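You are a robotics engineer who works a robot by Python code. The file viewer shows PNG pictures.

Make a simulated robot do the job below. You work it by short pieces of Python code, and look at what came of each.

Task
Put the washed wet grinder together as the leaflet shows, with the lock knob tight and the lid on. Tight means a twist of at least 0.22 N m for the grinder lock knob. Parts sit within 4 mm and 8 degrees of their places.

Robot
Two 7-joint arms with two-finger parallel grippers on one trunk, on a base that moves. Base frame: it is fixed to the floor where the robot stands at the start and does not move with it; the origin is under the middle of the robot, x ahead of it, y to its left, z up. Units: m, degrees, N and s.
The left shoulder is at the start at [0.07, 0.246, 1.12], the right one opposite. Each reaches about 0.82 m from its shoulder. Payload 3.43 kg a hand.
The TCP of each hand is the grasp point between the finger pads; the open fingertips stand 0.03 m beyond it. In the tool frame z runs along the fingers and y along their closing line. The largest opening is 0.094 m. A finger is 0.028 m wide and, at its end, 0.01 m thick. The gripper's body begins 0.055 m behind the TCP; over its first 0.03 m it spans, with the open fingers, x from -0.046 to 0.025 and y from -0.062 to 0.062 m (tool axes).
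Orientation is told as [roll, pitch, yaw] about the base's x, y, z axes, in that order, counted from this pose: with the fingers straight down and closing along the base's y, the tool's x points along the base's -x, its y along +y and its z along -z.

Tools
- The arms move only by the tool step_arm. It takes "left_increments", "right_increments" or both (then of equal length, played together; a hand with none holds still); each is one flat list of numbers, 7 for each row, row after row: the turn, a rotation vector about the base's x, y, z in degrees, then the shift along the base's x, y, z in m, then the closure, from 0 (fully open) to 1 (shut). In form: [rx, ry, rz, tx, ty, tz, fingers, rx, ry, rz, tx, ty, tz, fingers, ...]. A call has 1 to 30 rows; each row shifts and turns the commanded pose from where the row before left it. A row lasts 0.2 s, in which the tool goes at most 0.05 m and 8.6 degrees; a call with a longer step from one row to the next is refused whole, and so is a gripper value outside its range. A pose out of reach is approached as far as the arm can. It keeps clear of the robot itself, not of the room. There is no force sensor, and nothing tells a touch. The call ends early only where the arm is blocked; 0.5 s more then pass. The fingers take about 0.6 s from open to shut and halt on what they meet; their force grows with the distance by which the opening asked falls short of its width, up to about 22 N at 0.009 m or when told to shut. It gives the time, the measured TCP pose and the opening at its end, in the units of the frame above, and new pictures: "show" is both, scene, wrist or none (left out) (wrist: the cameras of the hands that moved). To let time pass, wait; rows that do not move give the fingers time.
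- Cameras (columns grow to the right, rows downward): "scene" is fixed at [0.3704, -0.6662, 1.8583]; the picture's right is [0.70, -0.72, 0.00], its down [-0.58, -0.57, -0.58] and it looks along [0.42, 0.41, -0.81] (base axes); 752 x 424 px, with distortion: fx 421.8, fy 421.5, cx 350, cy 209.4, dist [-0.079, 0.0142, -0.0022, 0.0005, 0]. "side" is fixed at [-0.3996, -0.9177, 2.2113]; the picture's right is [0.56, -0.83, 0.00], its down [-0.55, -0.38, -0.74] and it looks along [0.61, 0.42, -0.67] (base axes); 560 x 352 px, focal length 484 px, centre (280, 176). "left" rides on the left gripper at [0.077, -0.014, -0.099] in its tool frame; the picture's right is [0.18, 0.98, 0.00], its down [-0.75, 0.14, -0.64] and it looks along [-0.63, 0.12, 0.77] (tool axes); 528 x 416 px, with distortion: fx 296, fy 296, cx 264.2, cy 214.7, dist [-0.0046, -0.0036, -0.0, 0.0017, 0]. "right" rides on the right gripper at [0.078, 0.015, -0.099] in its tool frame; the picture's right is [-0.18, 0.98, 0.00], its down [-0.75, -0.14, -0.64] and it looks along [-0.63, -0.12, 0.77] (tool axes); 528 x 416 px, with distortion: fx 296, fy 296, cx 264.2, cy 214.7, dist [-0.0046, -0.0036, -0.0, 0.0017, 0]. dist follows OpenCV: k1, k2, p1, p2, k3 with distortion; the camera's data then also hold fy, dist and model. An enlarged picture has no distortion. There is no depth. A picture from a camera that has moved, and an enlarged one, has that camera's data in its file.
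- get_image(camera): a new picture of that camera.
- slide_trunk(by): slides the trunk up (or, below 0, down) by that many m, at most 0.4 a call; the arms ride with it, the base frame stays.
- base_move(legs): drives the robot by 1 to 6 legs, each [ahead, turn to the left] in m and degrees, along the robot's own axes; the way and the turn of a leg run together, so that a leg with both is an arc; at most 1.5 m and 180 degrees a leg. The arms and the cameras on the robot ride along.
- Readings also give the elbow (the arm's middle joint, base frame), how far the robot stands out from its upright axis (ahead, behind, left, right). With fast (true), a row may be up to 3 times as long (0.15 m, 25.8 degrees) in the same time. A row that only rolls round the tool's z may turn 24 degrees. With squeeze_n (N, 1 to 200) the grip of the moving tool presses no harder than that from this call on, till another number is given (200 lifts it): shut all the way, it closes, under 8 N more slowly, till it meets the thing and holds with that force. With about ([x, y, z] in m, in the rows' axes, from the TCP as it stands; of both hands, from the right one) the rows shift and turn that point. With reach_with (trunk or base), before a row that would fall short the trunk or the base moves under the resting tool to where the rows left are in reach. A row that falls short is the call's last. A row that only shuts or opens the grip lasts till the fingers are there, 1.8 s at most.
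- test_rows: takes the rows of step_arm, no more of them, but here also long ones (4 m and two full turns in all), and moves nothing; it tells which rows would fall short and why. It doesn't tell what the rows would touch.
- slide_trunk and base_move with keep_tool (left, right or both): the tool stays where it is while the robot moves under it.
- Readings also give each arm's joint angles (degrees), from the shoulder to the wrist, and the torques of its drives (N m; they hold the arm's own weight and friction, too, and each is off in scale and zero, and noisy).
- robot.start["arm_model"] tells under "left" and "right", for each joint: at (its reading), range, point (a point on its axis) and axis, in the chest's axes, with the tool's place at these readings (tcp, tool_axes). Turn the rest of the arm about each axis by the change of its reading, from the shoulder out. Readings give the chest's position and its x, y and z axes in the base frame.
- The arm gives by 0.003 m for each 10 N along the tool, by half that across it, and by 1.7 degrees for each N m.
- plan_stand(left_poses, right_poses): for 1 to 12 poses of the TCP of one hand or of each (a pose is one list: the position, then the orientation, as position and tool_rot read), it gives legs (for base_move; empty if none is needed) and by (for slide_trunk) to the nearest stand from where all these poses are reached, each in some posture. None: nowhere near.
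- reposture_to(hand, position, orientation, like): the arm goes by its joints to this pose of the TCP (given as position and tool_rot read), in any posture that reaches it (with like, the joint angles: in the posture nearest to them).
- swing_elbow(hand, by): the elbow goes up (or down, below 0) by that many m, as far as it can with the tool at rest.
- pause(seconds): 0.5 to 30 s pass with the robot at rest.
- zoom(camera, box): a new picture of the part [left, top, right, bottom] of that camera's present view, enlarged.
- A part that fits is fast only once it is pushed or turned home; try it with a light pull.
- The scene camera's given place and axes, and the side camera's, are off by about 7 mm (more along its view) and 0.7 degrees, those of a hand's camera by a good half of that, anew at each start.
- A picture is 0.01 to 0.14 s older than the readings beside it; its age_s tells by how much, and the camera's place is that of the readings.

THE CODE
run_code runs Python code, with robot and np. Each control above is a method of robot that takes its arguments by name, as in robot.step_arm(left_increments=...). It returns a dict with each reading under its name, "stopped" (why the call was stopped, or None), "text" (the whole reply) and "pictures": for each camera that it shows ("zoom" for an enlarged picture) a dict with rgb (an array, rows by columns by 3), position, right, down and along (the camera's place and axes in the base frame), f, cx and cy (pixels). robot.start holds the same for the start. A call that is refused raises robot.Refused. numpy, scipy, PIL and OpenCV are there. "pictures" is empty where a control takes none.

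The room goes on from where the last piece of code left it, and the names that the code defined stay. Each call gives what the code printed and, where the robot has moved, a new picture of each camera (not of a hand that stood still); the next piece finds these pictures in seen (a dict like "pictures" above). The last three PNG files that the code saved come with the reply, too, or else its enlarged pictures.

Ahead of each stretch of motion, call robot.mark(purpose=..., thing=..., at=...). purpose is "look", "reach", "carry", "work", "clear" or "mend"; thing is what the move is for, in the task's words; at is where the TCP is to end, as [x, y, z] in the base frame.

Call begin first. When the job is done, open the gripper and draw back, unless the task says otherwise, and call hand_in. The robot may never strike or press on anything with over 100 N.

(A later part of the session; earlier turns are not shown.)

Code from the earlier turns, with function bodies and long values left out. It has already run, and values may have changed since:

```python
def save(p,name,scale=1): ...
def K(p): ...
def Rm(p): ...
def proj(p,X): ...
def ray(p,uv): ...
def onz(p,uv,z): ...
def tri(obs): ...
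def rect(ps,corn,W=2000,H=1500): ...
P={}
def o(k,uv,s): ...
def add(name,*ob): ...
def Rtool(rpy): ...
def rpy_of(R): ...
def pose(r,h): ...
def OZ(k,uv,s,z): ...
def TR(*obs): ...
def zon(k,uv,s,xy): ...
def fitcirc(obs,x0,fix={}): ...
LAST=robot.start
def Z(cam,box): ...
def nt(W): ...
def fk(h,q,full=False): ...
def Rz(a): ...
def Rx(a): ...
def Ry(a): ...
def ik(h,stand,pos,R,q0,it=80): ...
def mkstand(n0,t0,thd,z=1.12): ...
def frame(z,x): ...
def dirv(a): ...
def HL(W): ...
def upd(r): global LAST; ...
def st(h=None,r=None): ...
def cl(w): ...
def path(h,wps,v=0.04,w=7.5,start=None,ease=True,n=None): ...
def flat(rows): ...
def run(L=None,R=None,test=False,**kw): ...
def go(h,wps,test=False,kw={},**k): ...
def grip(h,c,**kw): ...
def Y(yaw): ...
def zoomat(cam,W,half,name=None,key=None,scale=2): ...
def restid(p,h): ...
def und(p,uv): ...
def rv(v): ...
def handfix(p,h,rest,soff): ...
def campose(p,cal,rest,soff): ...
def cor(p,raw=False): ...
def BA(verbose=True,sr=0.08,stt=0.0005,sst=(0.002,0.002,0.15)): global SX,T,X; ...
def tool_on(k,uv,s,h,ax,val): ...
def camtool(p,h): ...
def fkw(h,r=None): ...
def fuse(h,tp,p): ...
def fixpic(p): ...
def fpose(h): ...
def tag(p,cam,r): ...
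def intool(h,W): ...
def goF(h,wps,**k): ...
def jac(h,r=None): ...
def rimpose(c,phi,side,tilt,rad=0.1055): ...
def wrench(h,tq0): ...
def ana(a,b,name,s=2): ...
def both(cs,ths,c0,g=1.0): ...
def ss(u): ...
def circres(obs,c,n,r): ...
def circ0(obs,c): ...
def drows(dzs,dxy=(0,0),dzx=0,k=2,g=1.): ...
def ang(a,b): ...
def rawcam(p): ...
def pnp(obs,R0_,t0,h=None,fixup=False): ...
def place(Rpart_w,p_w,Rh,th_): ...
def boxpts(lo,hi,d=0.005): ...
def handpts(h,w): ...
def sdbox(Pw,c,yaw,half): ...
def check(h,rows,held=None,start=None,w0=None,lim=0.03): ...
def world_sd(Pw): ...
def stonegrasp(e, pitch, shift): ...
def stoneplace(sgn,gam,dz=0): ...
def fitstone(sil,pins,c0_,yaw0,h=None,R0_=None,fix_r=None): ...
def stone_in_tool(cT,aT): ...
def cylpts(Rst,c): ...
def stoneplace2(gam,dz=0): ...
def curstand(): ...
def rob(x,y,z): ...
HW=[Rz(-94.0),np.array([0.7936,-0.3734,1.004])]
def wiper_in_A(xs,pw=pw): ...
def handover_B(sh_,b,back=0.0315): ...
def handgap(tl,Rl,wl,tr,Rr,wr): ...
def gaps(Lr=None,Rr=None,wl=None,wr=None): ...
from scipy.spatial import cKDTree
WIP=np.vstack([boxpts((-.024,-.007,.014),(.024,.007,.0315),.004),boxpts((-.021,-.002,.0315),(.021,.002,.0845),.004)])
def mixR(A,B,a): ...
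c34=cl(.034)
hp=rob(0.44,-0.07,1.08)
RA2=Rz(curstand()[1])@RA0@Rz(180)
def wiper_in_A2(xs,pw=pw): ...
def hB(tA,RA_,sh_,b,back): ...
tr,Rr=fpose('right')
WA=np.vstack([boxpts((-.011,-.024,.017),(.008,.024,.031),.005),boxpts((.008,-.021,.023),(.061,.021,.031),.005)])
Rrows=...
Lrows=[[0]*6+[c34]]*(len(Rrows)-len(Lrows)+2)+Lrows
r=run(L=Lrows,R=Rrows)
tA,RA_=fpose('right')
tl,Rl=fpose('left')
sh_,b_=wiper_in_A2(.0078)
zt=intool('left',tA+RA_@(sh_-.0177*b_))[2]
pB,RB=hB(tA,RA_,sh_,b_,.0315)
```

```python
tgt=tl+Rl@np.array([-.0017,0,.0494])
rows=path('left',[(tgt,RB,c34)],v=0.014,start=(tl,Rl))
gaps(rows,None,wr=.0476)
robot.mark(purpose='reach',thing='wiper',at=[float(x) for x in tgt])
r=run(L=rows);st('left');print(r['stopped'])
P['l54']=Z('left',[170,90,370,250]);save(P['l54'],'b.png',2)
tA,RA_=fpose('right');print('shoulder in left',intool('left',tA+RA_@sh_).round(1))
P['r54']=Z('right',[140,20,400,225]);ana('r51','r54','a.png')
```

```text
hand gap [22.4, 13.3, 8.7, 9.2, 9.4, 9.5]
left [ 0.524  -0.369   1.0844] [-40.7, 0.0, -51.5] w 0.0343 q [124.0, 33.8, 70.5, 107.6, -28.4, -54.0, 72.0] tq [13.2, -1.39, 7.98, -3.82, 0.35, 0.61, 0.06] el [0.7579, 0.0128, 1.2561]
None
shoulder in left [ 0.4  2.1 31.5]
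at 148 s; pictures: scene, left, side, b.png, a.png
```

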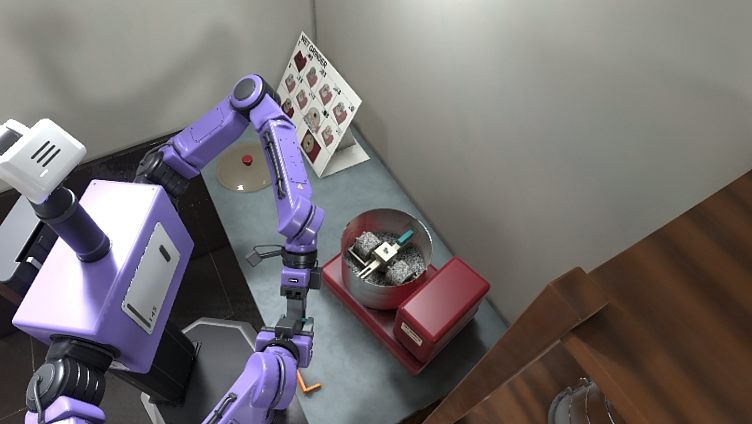

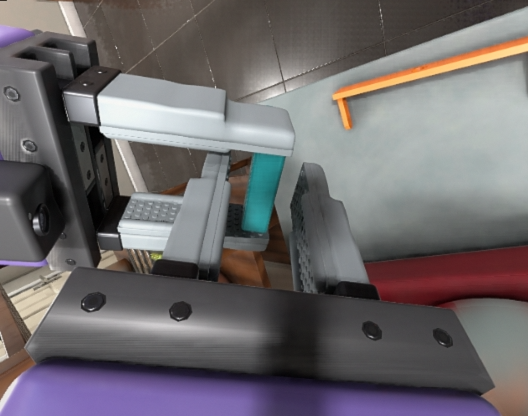

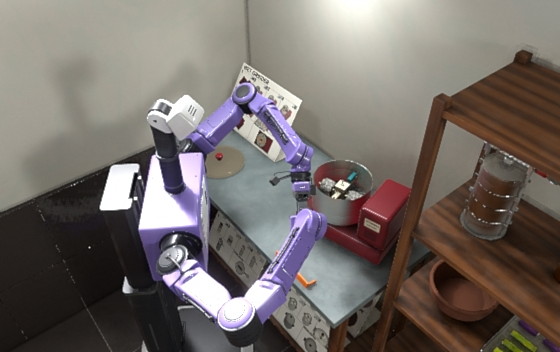

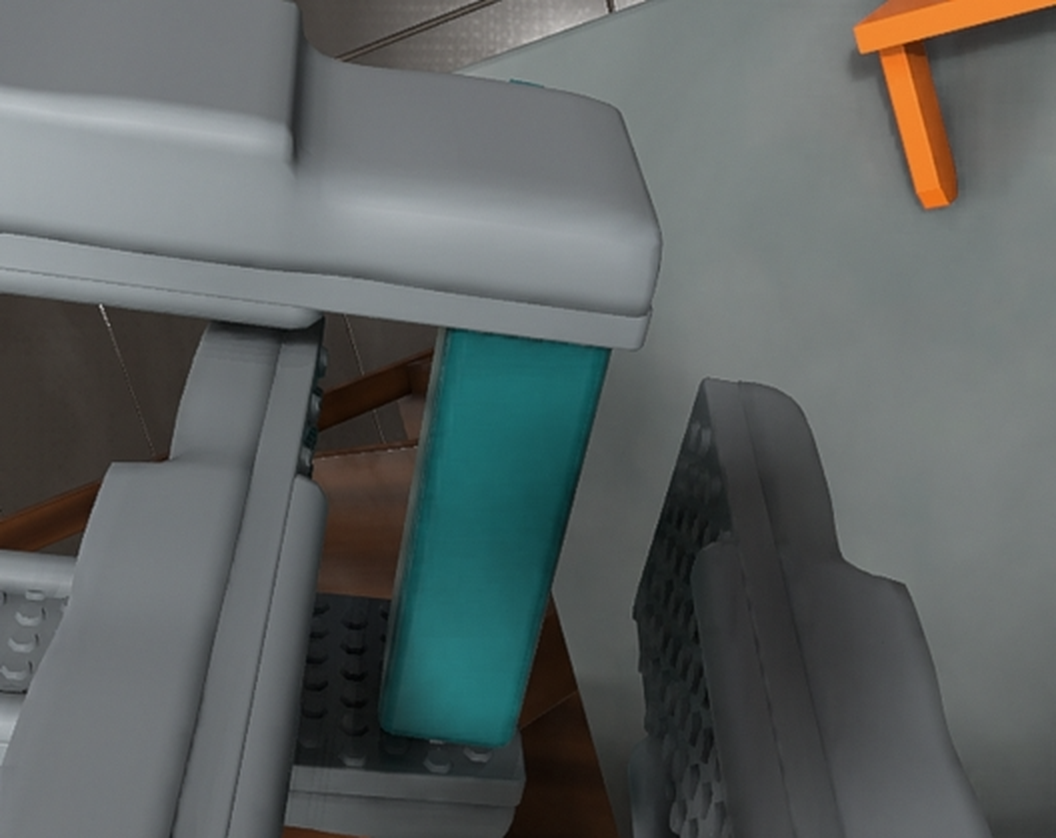

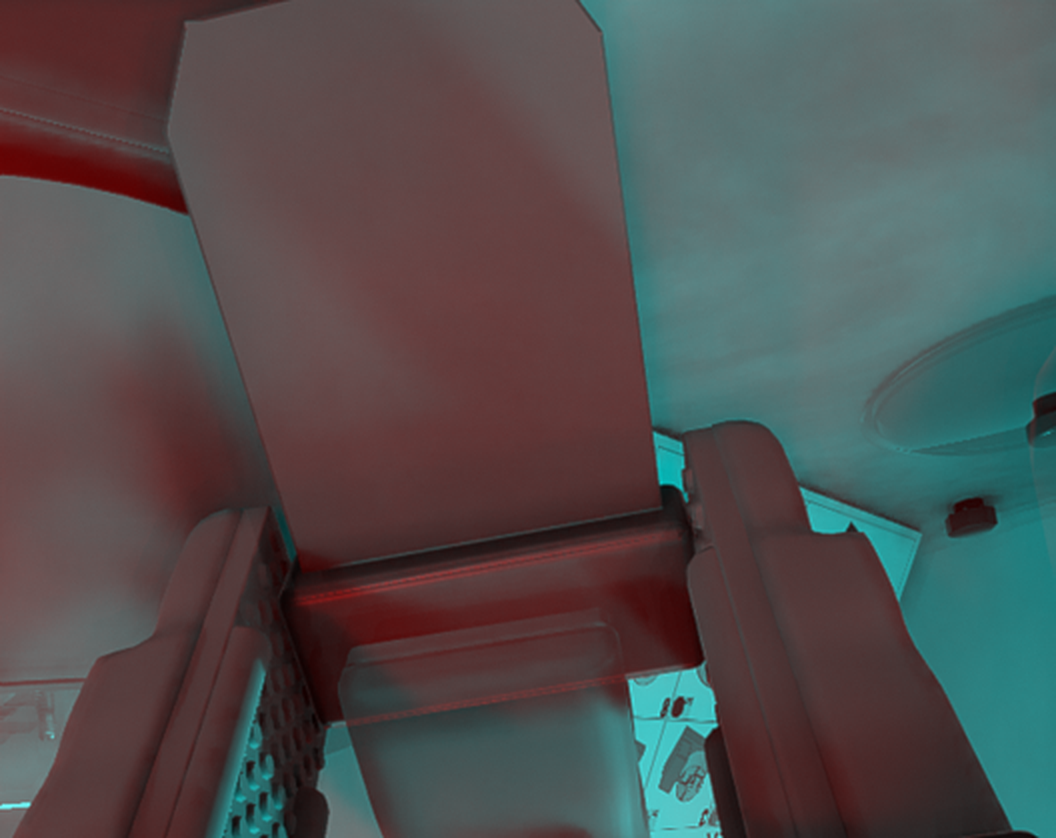

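```python
grip('left',1.0,squeeze_n=12)
if 0.011<LAST['left_width']<0.015:
    tr,Rr=fpose('right')
    robot.mark(purpose='clear',thing='wiper',at=[float(x) for x in tr-0.05*Rr[:,2]])
    grip('right',cl(.063))
P['l55']=Z('left',[170,90,370,250]);save(P['l55'],'b.png',2);ana('l44','l55','a.png')
```

```text
left [ 0.5241 -0.369   1.0845] [-40.9, -0.2, -51.1] w 0.0136 q [124.2, 33.9, 70.3, 107.8, -28.5, -53.6, 72.2] tq [13.59, -1.22, 7.43, -3.83, 0.33, 0.34, 0.12] el [0.758, 0.016, 1.2569]
right [ 0.5006 -0.3883  1.0823] [0.2, -44.9, 38.6] w 0.0632 q [112.9, 56.5, 80.5, 115.3, -29.9, -65.8, -21.3] tq [12.82, -1.68, 8.33, -2.28, 0.45, 0.65, -0.04] el [0.0606, -0.4844, 1.1875]
at 150 s; pictures: scene, right, left, side, b.png, a.png
```

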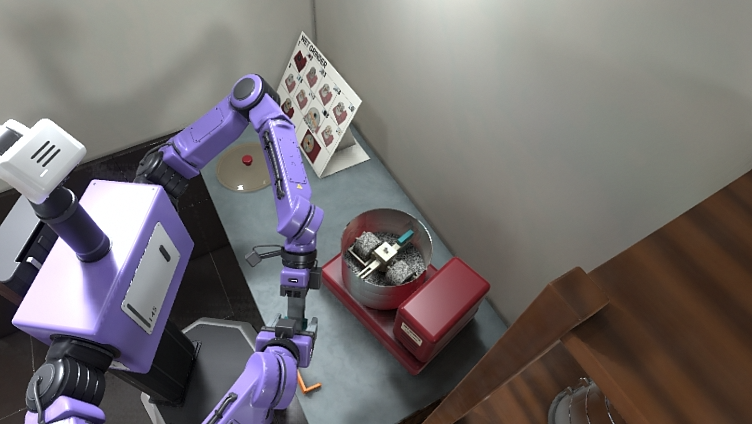

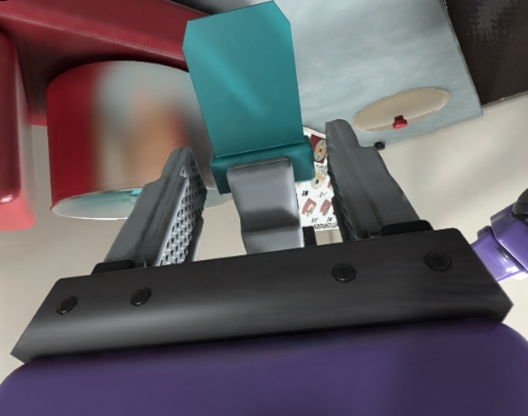

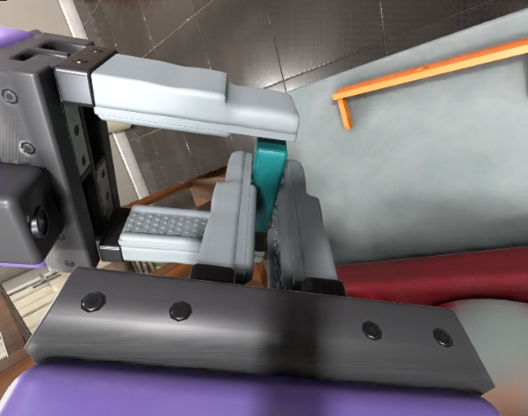

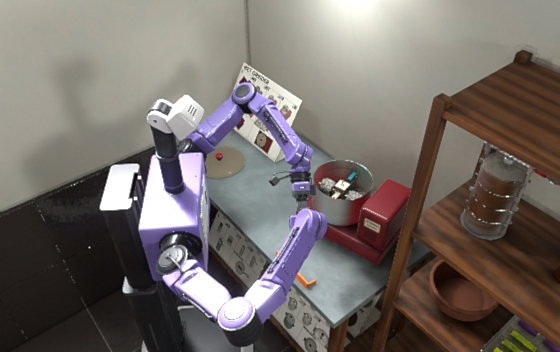

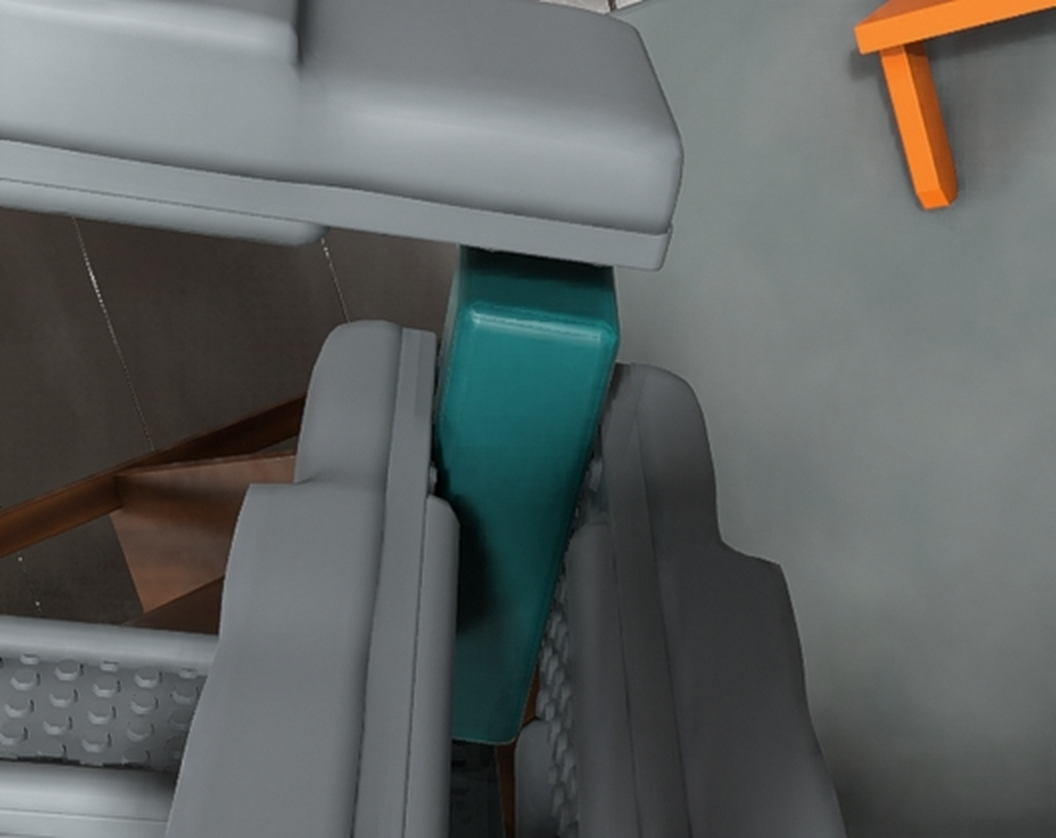

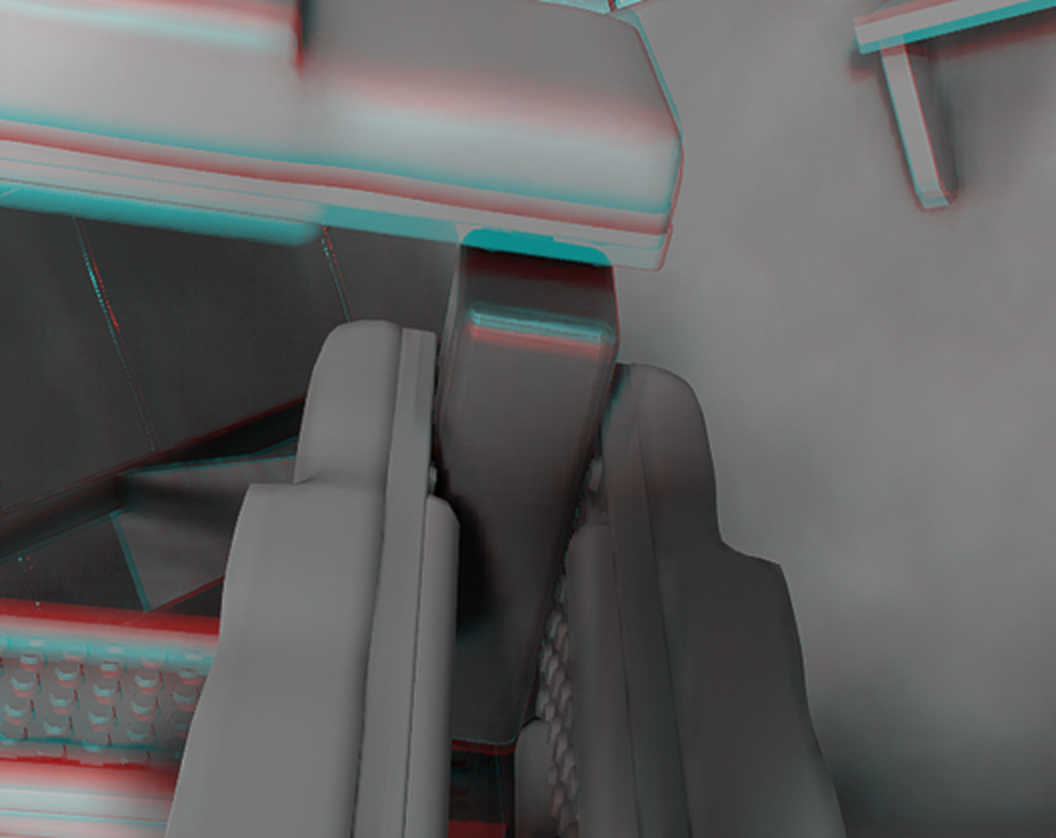

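```python
zt=0.9817
a=OZ('s49',(505,602),2,zt);b=OZ('s49',(569,663),2,zt);print('near slot inner end',a,b,(a+b)/2)
tl,Rl=fpose('left');tr,Rr=fpose('right')
Rrows=path('right',[(tr-0.05*Rr[:,2],None,None)],v=0.025,start=(tr,Rr));tr2=tr-0.05*Rr[:,2]
Rf=Y(-2.3)
NEAR=np.r_[((a+b)/2)[:2]-0.0216*dirv(-2.3)[:2],0];print(NEAR)
NT=NEAR+[0.001,-0.0003,0]
Lrows=path('left',[(tl+[0.03,0.015,0.02],mixR(Rl,Rf,.15),None),([0.64,-0.36,1.138],mixR(Rl,Rf,.75),None),([NT[0]-.003,NT[1],1.135],Rf,None),([NT[0],NT[1],1.078],Rf,None)],v=0.03,w=6.5,start=(tl,Rl))
RP=handpts('right',.063)@Rr.T+tr2;T_=cKDTree(RP)
t,R=tl.copy(),Rl.copy();g=[]
for r in [[0]*7]+Lrows:
    t=t+r[3:6];R=rv(np.radians(r[:3]))@R
    g.append((round(T_.query(WIP@R.T+t)[0].min()*1000),round(T_.query(handpts('left',.0133)@R.T+t)[0].min()*1000)))
print(g)
best=check('left',Lrows,held=WIP,start=(tl,Rl),w0=.0133)
rt=run(L=[[0]*6+[1]]*len(Rrows)+Lrows,R=Rrows,test=True)
if 'every row' in rt['text'] and min(v[0] for v in best.values())>0.007 and min(min(x) for x in g)>15:
    run(R=Rrows);st('right')
    robot.mark(purpose='carry',thing='wiper',at=[float(NT[0]),float(NT[1]),1.013])
    r=run(L=Lrows);st('left');print(r['stopped'])
    P['l56']=Z('left',[170,90,370,250])
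    P['l56b']=Z('left',[205,70,335,173]);save(P['l56b'],'a.png',2)
    zoomat('scene',[NEAR[0]+.01,NEAR[1],1.0],28,'b.png','s56',2)
```

```text
near slot inner end [ 0.7453 -0.3632  0.9817] [ 0.7444 -0.3782  0.9817] [ 0.7448 -0.3707  0.9817]
[ 0.7233 -0.3698  0.    ]
[(35, 26), (39, 32), (50, 43), (60, 51), (67, 58), (73, 67), (82, 78), (92, 90), (103, 104), (125, 123), (151, 134), (178, 151), (181, 146), (185, 134), (187, 128)]
left clearance mm: {'held-drum': (12.0, 11), 'held-wipers': (-5.5, 13), 'held-block': (28.3, 13), 'held-arms': (11.5, 13), 'drum': (24.5, 13)}
18 rows: every row is in reach
at 150 s; pictures: scene, side
```

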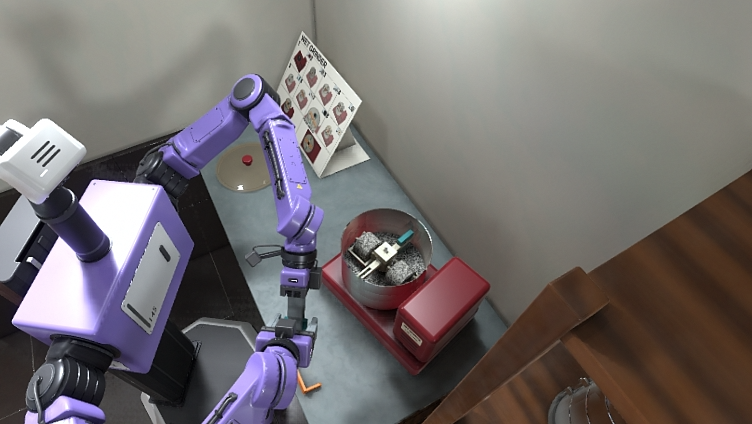

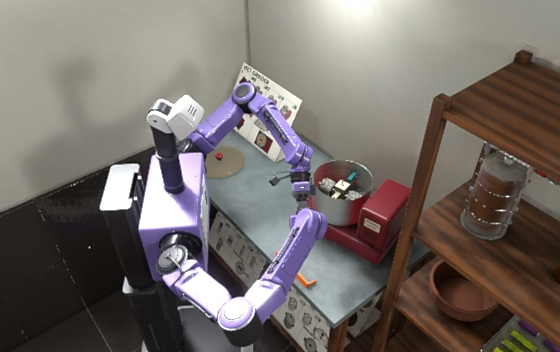

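```python
run(R=Rrows);st('right')
robot.mark(purpose='carry',thing='wiper',at=[float(NT[0]),float(NT[1]),1.013])
r=run(L=Lrows);st('left');print(r['stopped'])
P['l56']=Z('left',[170,90,370,250])
P['l56b']=Z('left',[205,70,335,173]);save(P['l56b'],'a.png',2)
zoomat('scene',[NEAR[0]+.01,NEAR[1],1.0],28,'b.png','s56',2)
```

```text
right [ 0.4727 -0.4081  1.1167] [0.1, -44.9, 38.6] w 0.0632 q [116.8, 60.9, 81.6, 113.7, -22.9, -74.2, -20.9] tq [12.42, -1.56, 8.25, -2.79, 0.62, 0.53, 0.02] el [0.0363, -0.475, 1.1938]
left [ 0.7256 -0.371   1.0782] [0.1, -0.1, -2.5] w 0.0132 q [134.0, 15.1, 45.3, 74.0, -11.6, -95.7, 114.5] tq [16.4, 0.14, 5.14, -5.62, 0.1, 0.09, 0.04] el [0.6922, -0.0402, 1.3034]
None
at 154 s; pictures: scene, right, left, side, a.png, b.png
```

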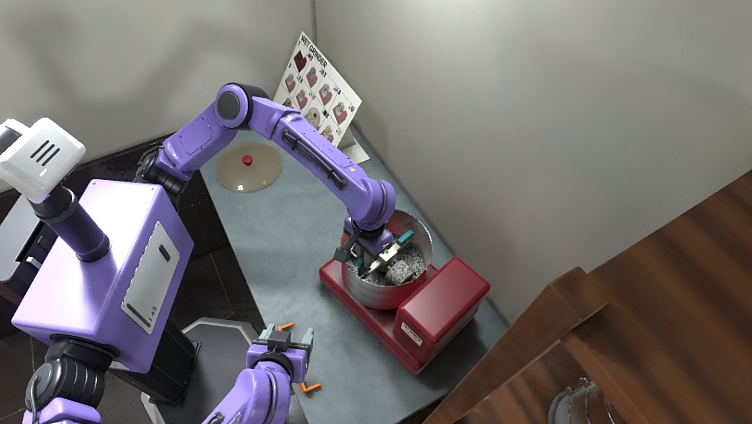

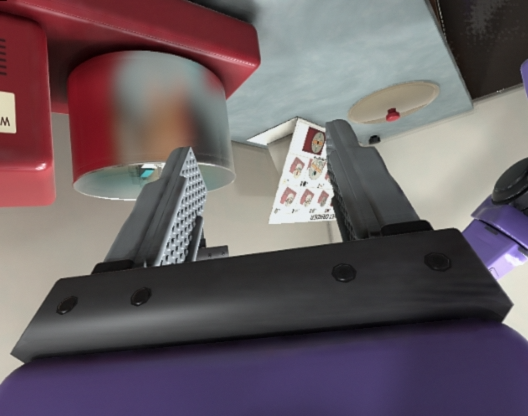

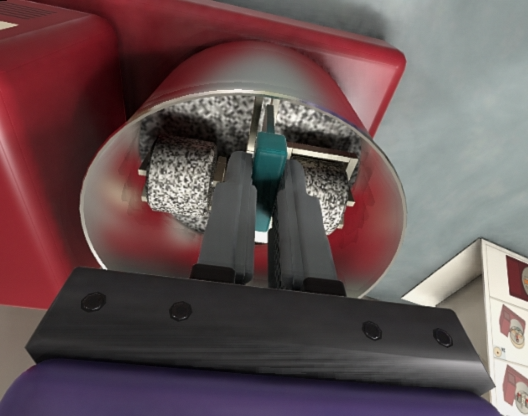

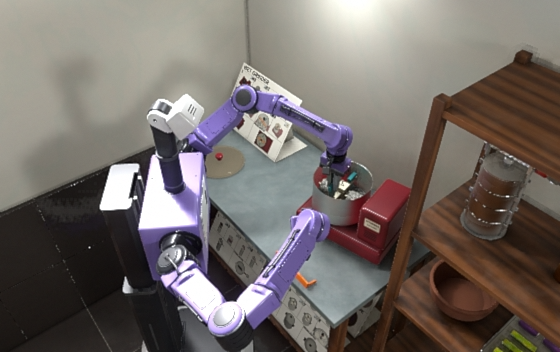

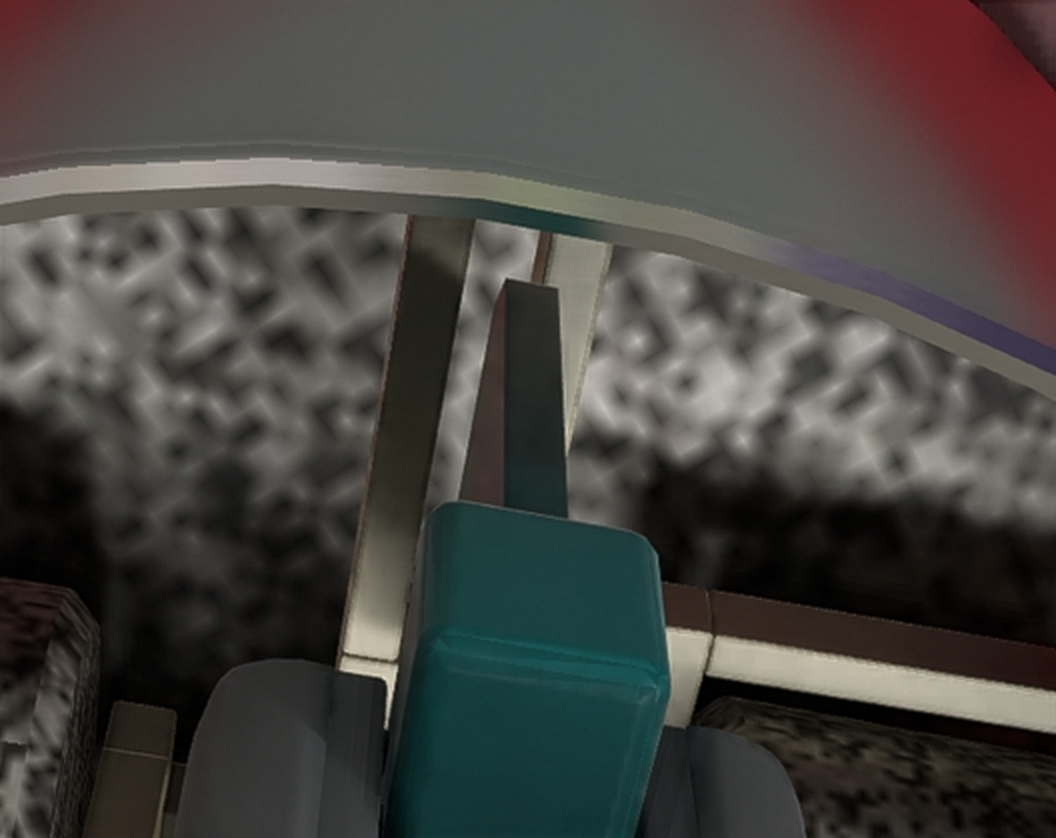

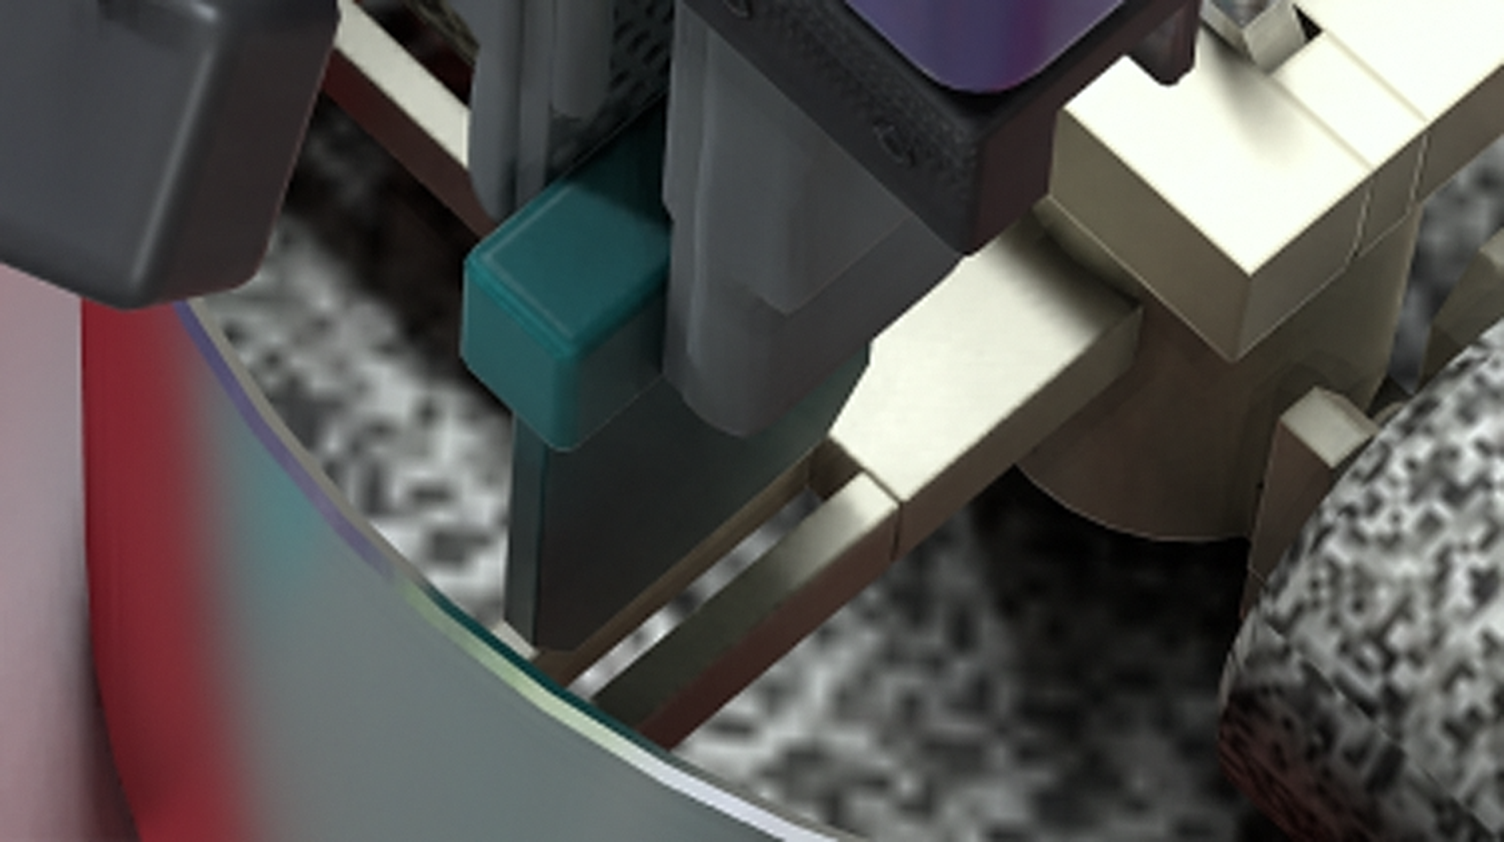

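```python
pp={'armL':(('l56b',(342,653)),('s56',(901,503))),'blL':(('l56b',(505,280)),('s56',(534,643))),'blR':(('l56b',(558,289)),('s56',(504,619)))}
for k,(a,b) in pp.items():
    r=TR(o(*a,2),o(*b,2));print(k,r[0],round(r[1][0]*1000,2),intool('left',r[0]).round(1))
tl,Rl=fpose('left');zt=(tl[2]-0.9817)*1000;print(zt,tl,rpy_of(Rl))
for uv in[(342,653),(399,661),(474,219),(552,233),(410,216),(613,245),(570,450),(418,540)]: print(uv,tool_on('l56b',uv,2,'left',2,zt).round(1))
for uv in[(505,280),(558,289),(504,505),(568,518)]: print('blade',uv,tool_on('l56b',uv,2,'left',0,21.8).round(1))
for uv in[(865,472),(830,438),(901,503),(592,699),(537,656)]: w=OZ('s56',uv,2,0.9817);print(uv,w,intool('left',w).round(1))
```

```text
armL [ 0.7427 -0.3799  0.986 ] 0.05 [-17.5  -8.7  91.7]
blL [ 0.7031 -0.3713  1.0016] 0.12 [22.4 -1.8 76. ]
blR [ 0.7036 -0.3673  1.    ] 0.23 [22.   2.3 77.6]
95.98726080489529 [ 0.7254 -0.3706  1.0777] [ 0.0978 -0.1119 -2.4663]
(342, 653) [-19.8  -8.5  96. ]
(399, 661) [-19.7  -3.4  96. ]
(474, 219) [19.7 -3.7 96. ]
(552, 233) [19.8  2.6 96. ]
(410, 216) [19.  -8.7 96. ]
(613, 245) [19.8  7.6 96. ]
(570, 450) [ 2.4  7.7 96. ]
(418, 540) [-7.9 -3.6 96. ]
blade (505, 280) [21.8 -1.7 77.4]
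blade (558, 289) [21.8  2.2 77.6]
blade (504, 505) [21.8 -2.1 38.4]
blade (568, 518) [21.8  1.9 38.2]
(865, 472) [ 0.7445 -0.374   0.9817] [-19.   -2.7  96. ]
(830, 438) [ 0.7448 -0.3693  0.9817] [-19.1   1.9  96. ]
(901, 503) [ 0.7444 -0.3785  0.9817] [-19.2  -7.2  96. ]
(592, 699) [ 0.7103 -0.3722  0.9817] [15.2 -2.4 96. ]
(537, 656) [ 0.7099 -0.3657  0.9817] [15.9  4.1 96. ]
at 154 s; pictures: none, as the robot has not moved
```

```python
zoomat('side',[0.77,-0.373,1.0],24,'a.png','d56',2)
zoomat('scene',[0.80,-0.373,1.0],40,'b.png','s56b',2)
P['l56c']=Z('left',[130,90,400,303]);save(P['l56c'],'c.png',2)
```

```text
at 154 s; pictures: a.png, b.png, c.png
```

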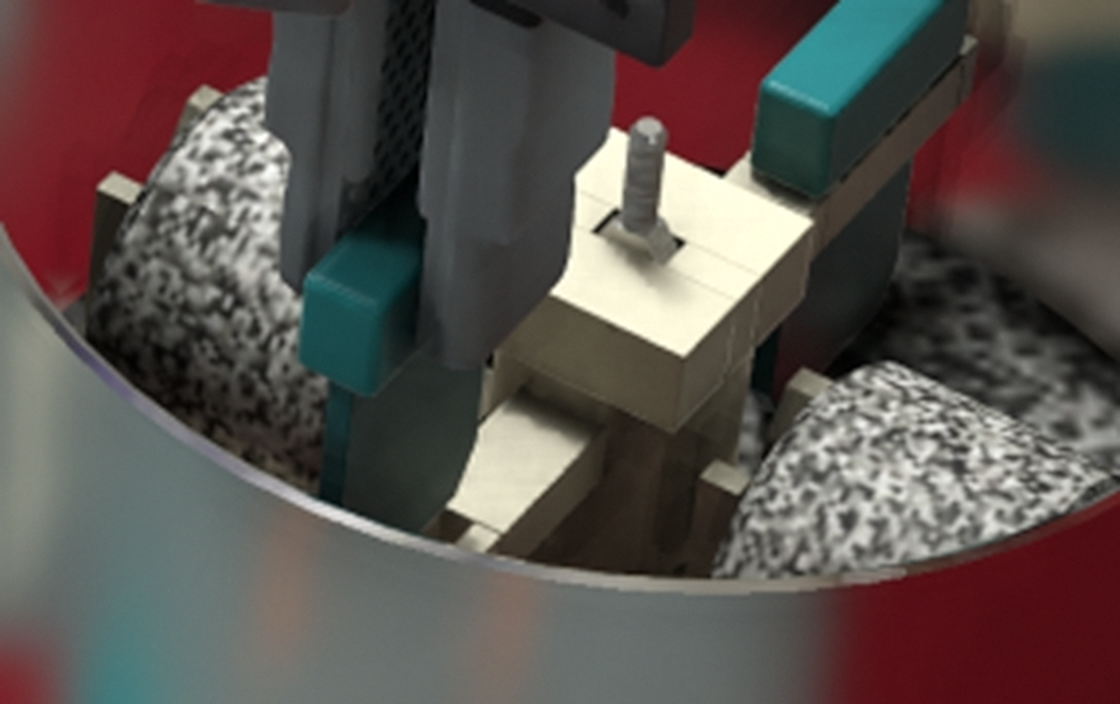

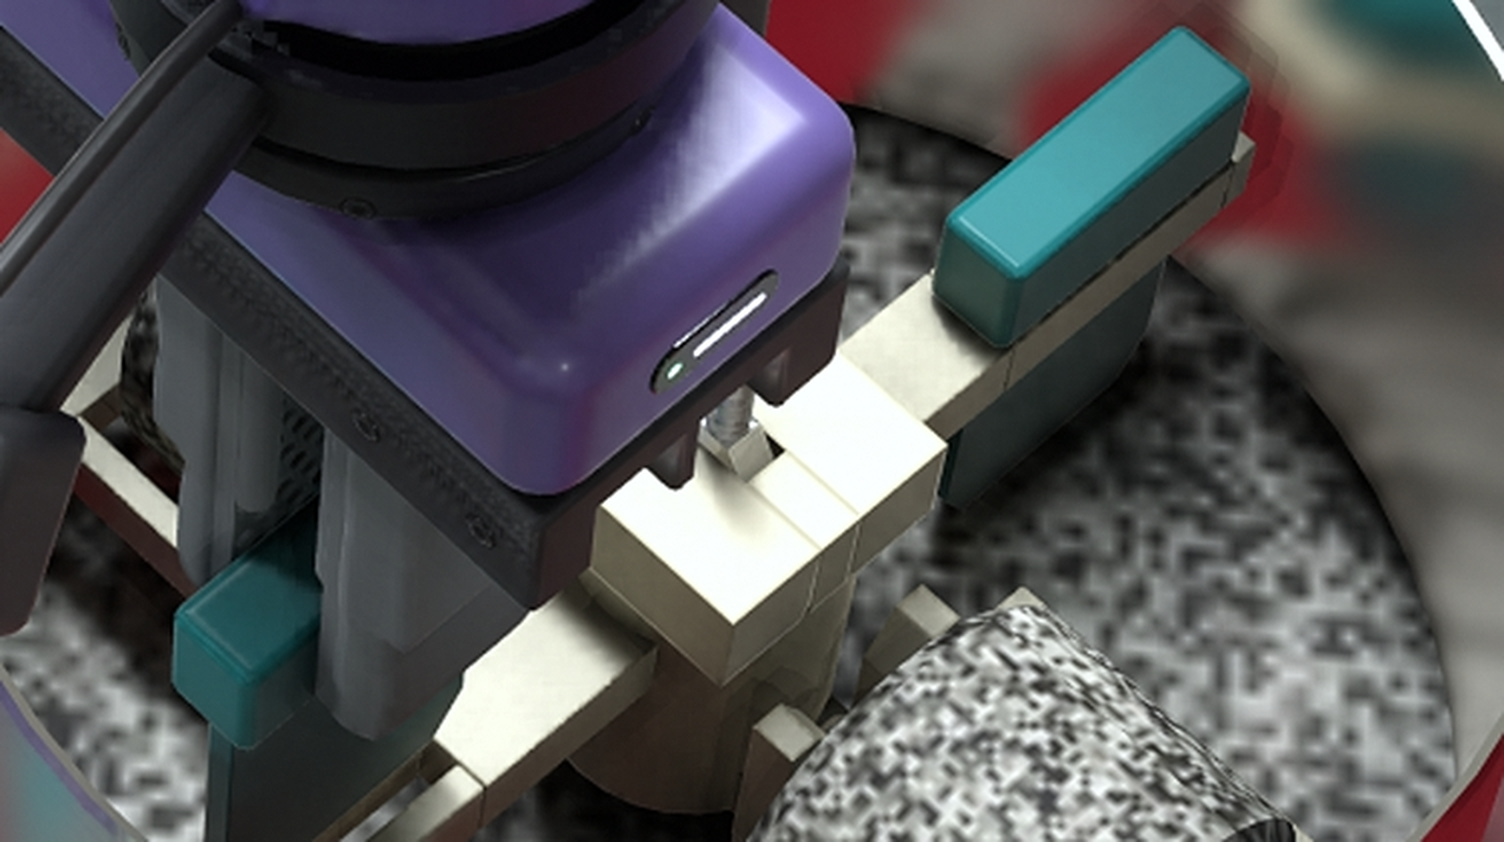

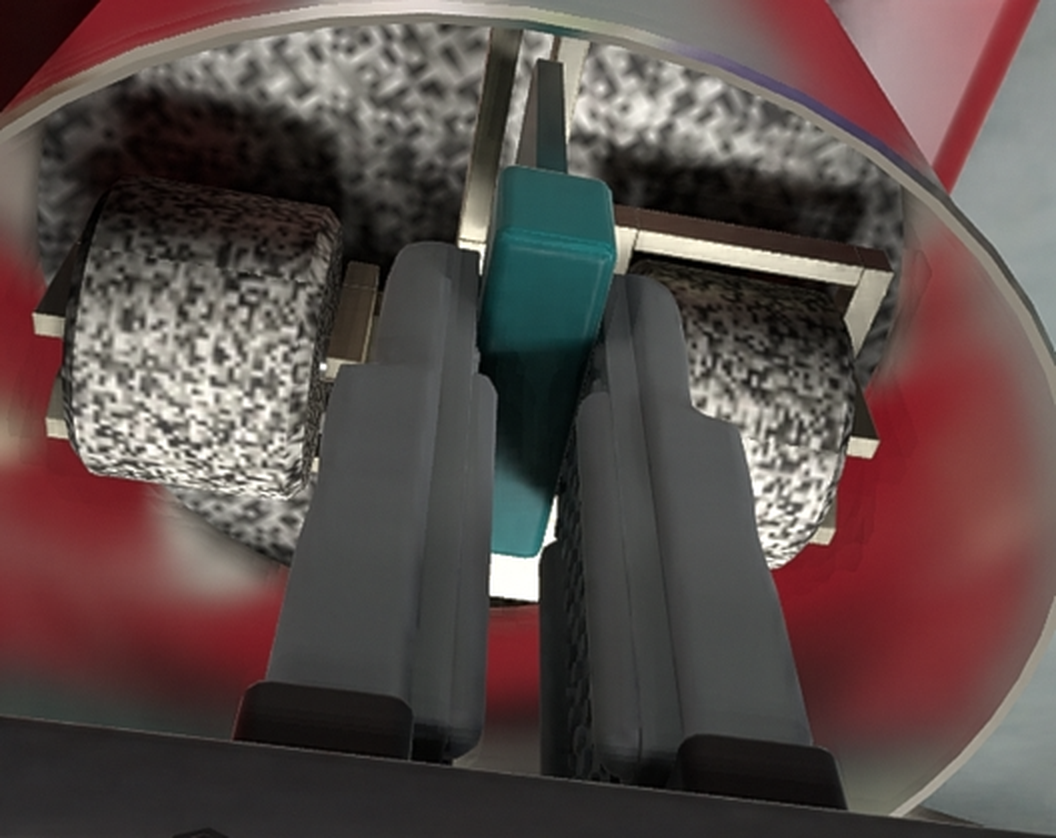

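```python
print(TR(o('l56b',(342,653),2),o('s56',(901,503),2),o('d56',(501,535),2)))
print(TR(o('s56',(901,503),2),o('d56',(501,535),2)))
print(TR(o('s56',(1250,277),2),o('d56',(684,356),2)), TR(o('s56b',(946,446),2),o('d56',(814,223),2)),TR(o('s56b',(1254,146),2),o('d56',(977,41),2)))
# holder frame: x=u (toward -y world), y=v (toward +x world)
ob8=[('l56b',(342,653),2,(7.85,-50,-22.3)),('s56',(901,503),2,(7.85,-50,-22.3)),('d56',(501,535),2,(7.85,-50,-22.3)),
('s56',(1250,277),2,(20,-20,0)),('d56',(684,356),2,(20,-20,0)),('s56b',(946,446),2,(20,20,0)),('d56',(814,223),2,(20,20,0)),('s56',(1064,107),2,(-20,-20,0)),
('s56b',(1254,146),2,(7.85,98.9,-22.3)),('d56',(977,41),2,(7.85,98.9,-22.3))]
Rh,th8=pnp(ob8,Rz(-92.4),HW[1]);print(rpy_of(Rh@Rtool([0,0,0])),Rh[:,2])
for m in[(0,-50,-22.3),(0,-72,-22.3),(0,-94,-22.3),(0,72,-22.3)]: w=Rh@np.array(m)/1000+th8;print(m,w,intool('left',w).round(1))
```

```text
(array([ 0.7433, -0.3795,  0.9844]), [0.00042723945249537954, 0.00015738642167760047, 0.00038230595766257207])
(array([ 0.7437, -0.379 ,  0.9834]), [1.858876368551073e-05, 1.8588763685450936e-05])
(array([ 0.7733, -0.393 ,  1.0055]), [5.800385395675641e-05, 5.8003853956540924e-05]) (array([ 0.8134, -0.3943,  1.0032]), [9.566694103536473e-05, 9.566694103528798e-05]) (array([ 0.8915, -0.3853,  0.9783]), [1.3952550317418388e-05, 1.39525503172199e-05])
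pnp res mm 11.75 rot [0.41 2.4  0.21] t [ 794.3 -373.7 1004.4]
[ -2.4176   0.3099 -92.1926] [ 0.0419 -0.007   0.9991]
(0, -50, -22.3) [ 0.7434 -0.3717  0.9842] [-17.9  -0.5  93.5]
(0, -72, -22.3) [ 0.7214 -0.3708  0.9852] [ 4.1 -0.6 92.5]
(0, -94, -22.3) [ 0.6995 -0.37    0.9861] [26.1 -0.7 91.5]
(0, 72, -22.3) [ 0.8652 -0.3763  0.9791] [-139.8    0.1   98.9]
at 154 s; pictures: none, as the robot has not moved
```

```python
tl,Rl=fpose('left');dxy=(Rl@np.array([.0025,-.0008,0]))[:2];print(dxy)
tq0=np.array(LAST['left_joint torques'])
run(L=drows([-.001,-.002,-.004,-.006,-.005],dxy=dxy));st('left')
print(fpose('left')[0],wrench('left',tq0))
P['l57']=Z('left',[170,90,370,250]);ana('l56','l57','a.png')
zoomat('scene',[NEAR[0]+.01,NEAR[1],1.0],28,'b.png','s57',2)
```

```text
[-0.0025 -0.0007]
left [ 0.7226 -0.3711  1.0589] [0.1, -0.1, -2.5] w 0.0132 q [133.2, 15.1, 44.5, 76.0, -13.5, -92.2, 113.9] tq [16.71, -0.57, 5.38, -5.98, 0.3, -0.07, 0.05] el [0.6973, -0.0408, 1.2999]
[ 0.7223 -0.3707  1.0592] (array([-0.5263, -1.1169,  0.4028]), np.float64(0.6388705741568873))
at 156 s; pictures: scene, left, side, a.png, b.png
```

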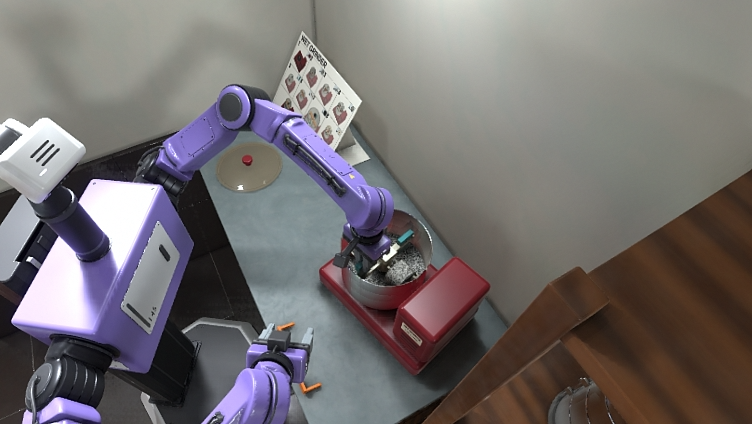

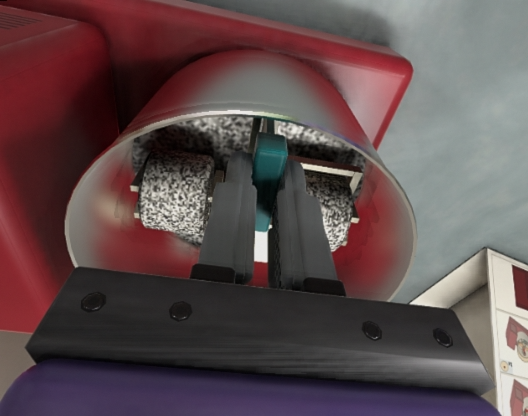

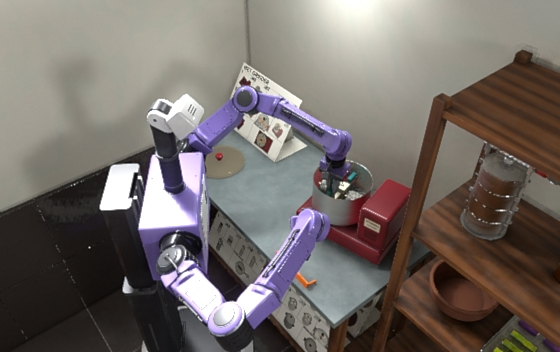

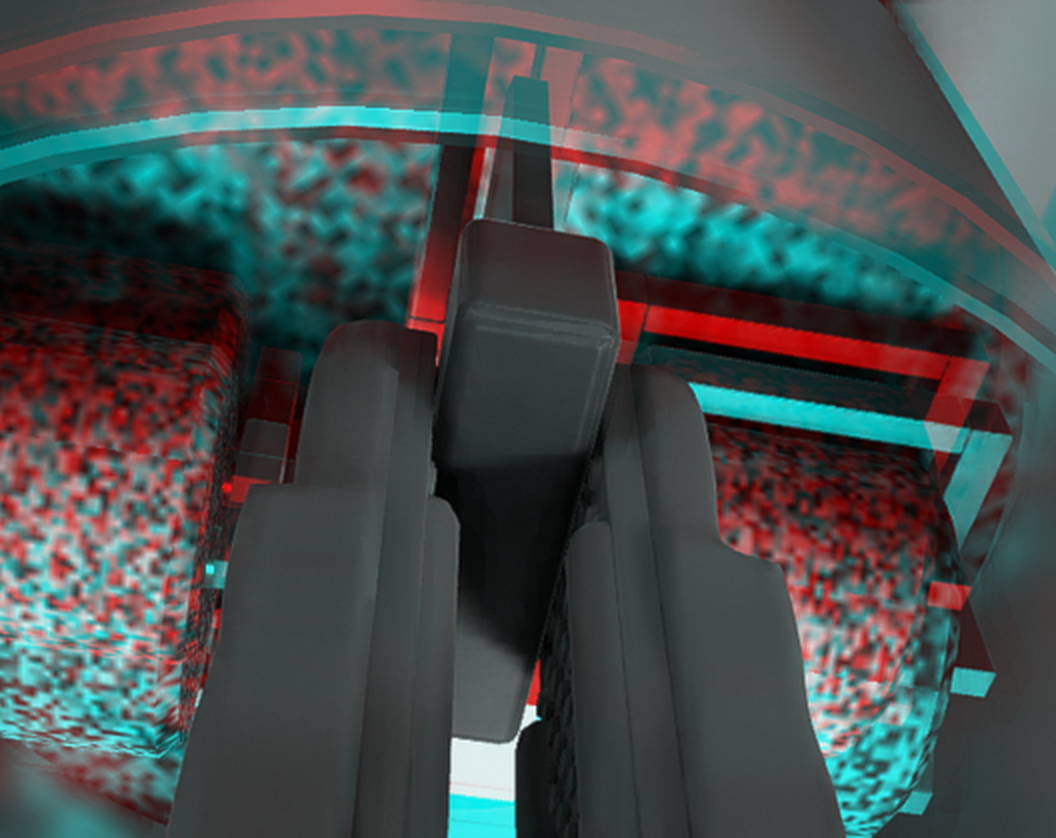

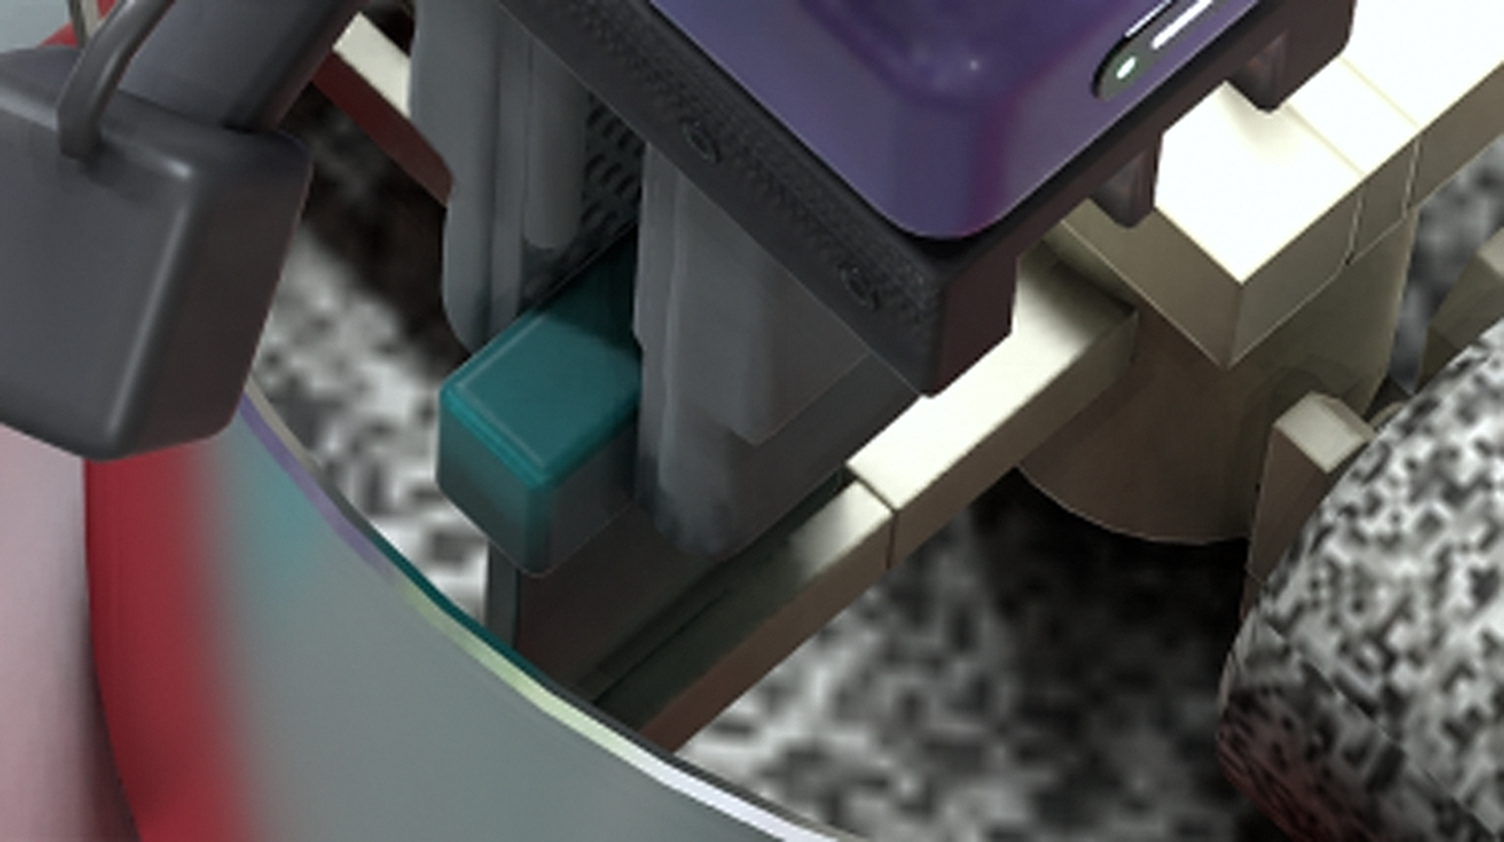

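```python
rows=drows([-.007,-.012,-.012,-.008,-.0045,-.0025],dxy=(0.0005,-0.0001))
check('left',rows,w0=.0133)
tq0=np.array(LAST['left_joint torques'])
r=run(L=rows);st('left');print(r['stopped'])
print(fpose('left')[0],wrench('left',tq0))
P['l58']=Z('left',[170,90,370,250]);ana('l56','l58','a.png')
zoomat('scene',[0.80,-0.373,1.0],40,'b.png','s58b',2);ana('s56b','s58b','c.png')
```

```text
left clearance mm: {'drum': (17.8, 5), 'wipers': (-3.4, 4), 'arms': (0.9, 5)}
left [ 0.723  -0.3704  1.0148] [0.0, -0.2, -2.5] w 0.0132 q [130.1, 15.7, 43.3, 79.2, -18.9, -85.2, 112.7] tq [15.1, -0.58, 4.93, -4.76, 0.35, -0.08, 0.11] el [0.7044, -0.0469, 1.2851]
None
[ 0.7237 -0.37    1.0149] (array([-0.7805,  1.3831, -2.7192]), np.float64(-3.288379753369126))
at 158 s; pictures: scene, left, side, a.png, b.png, c.png
```

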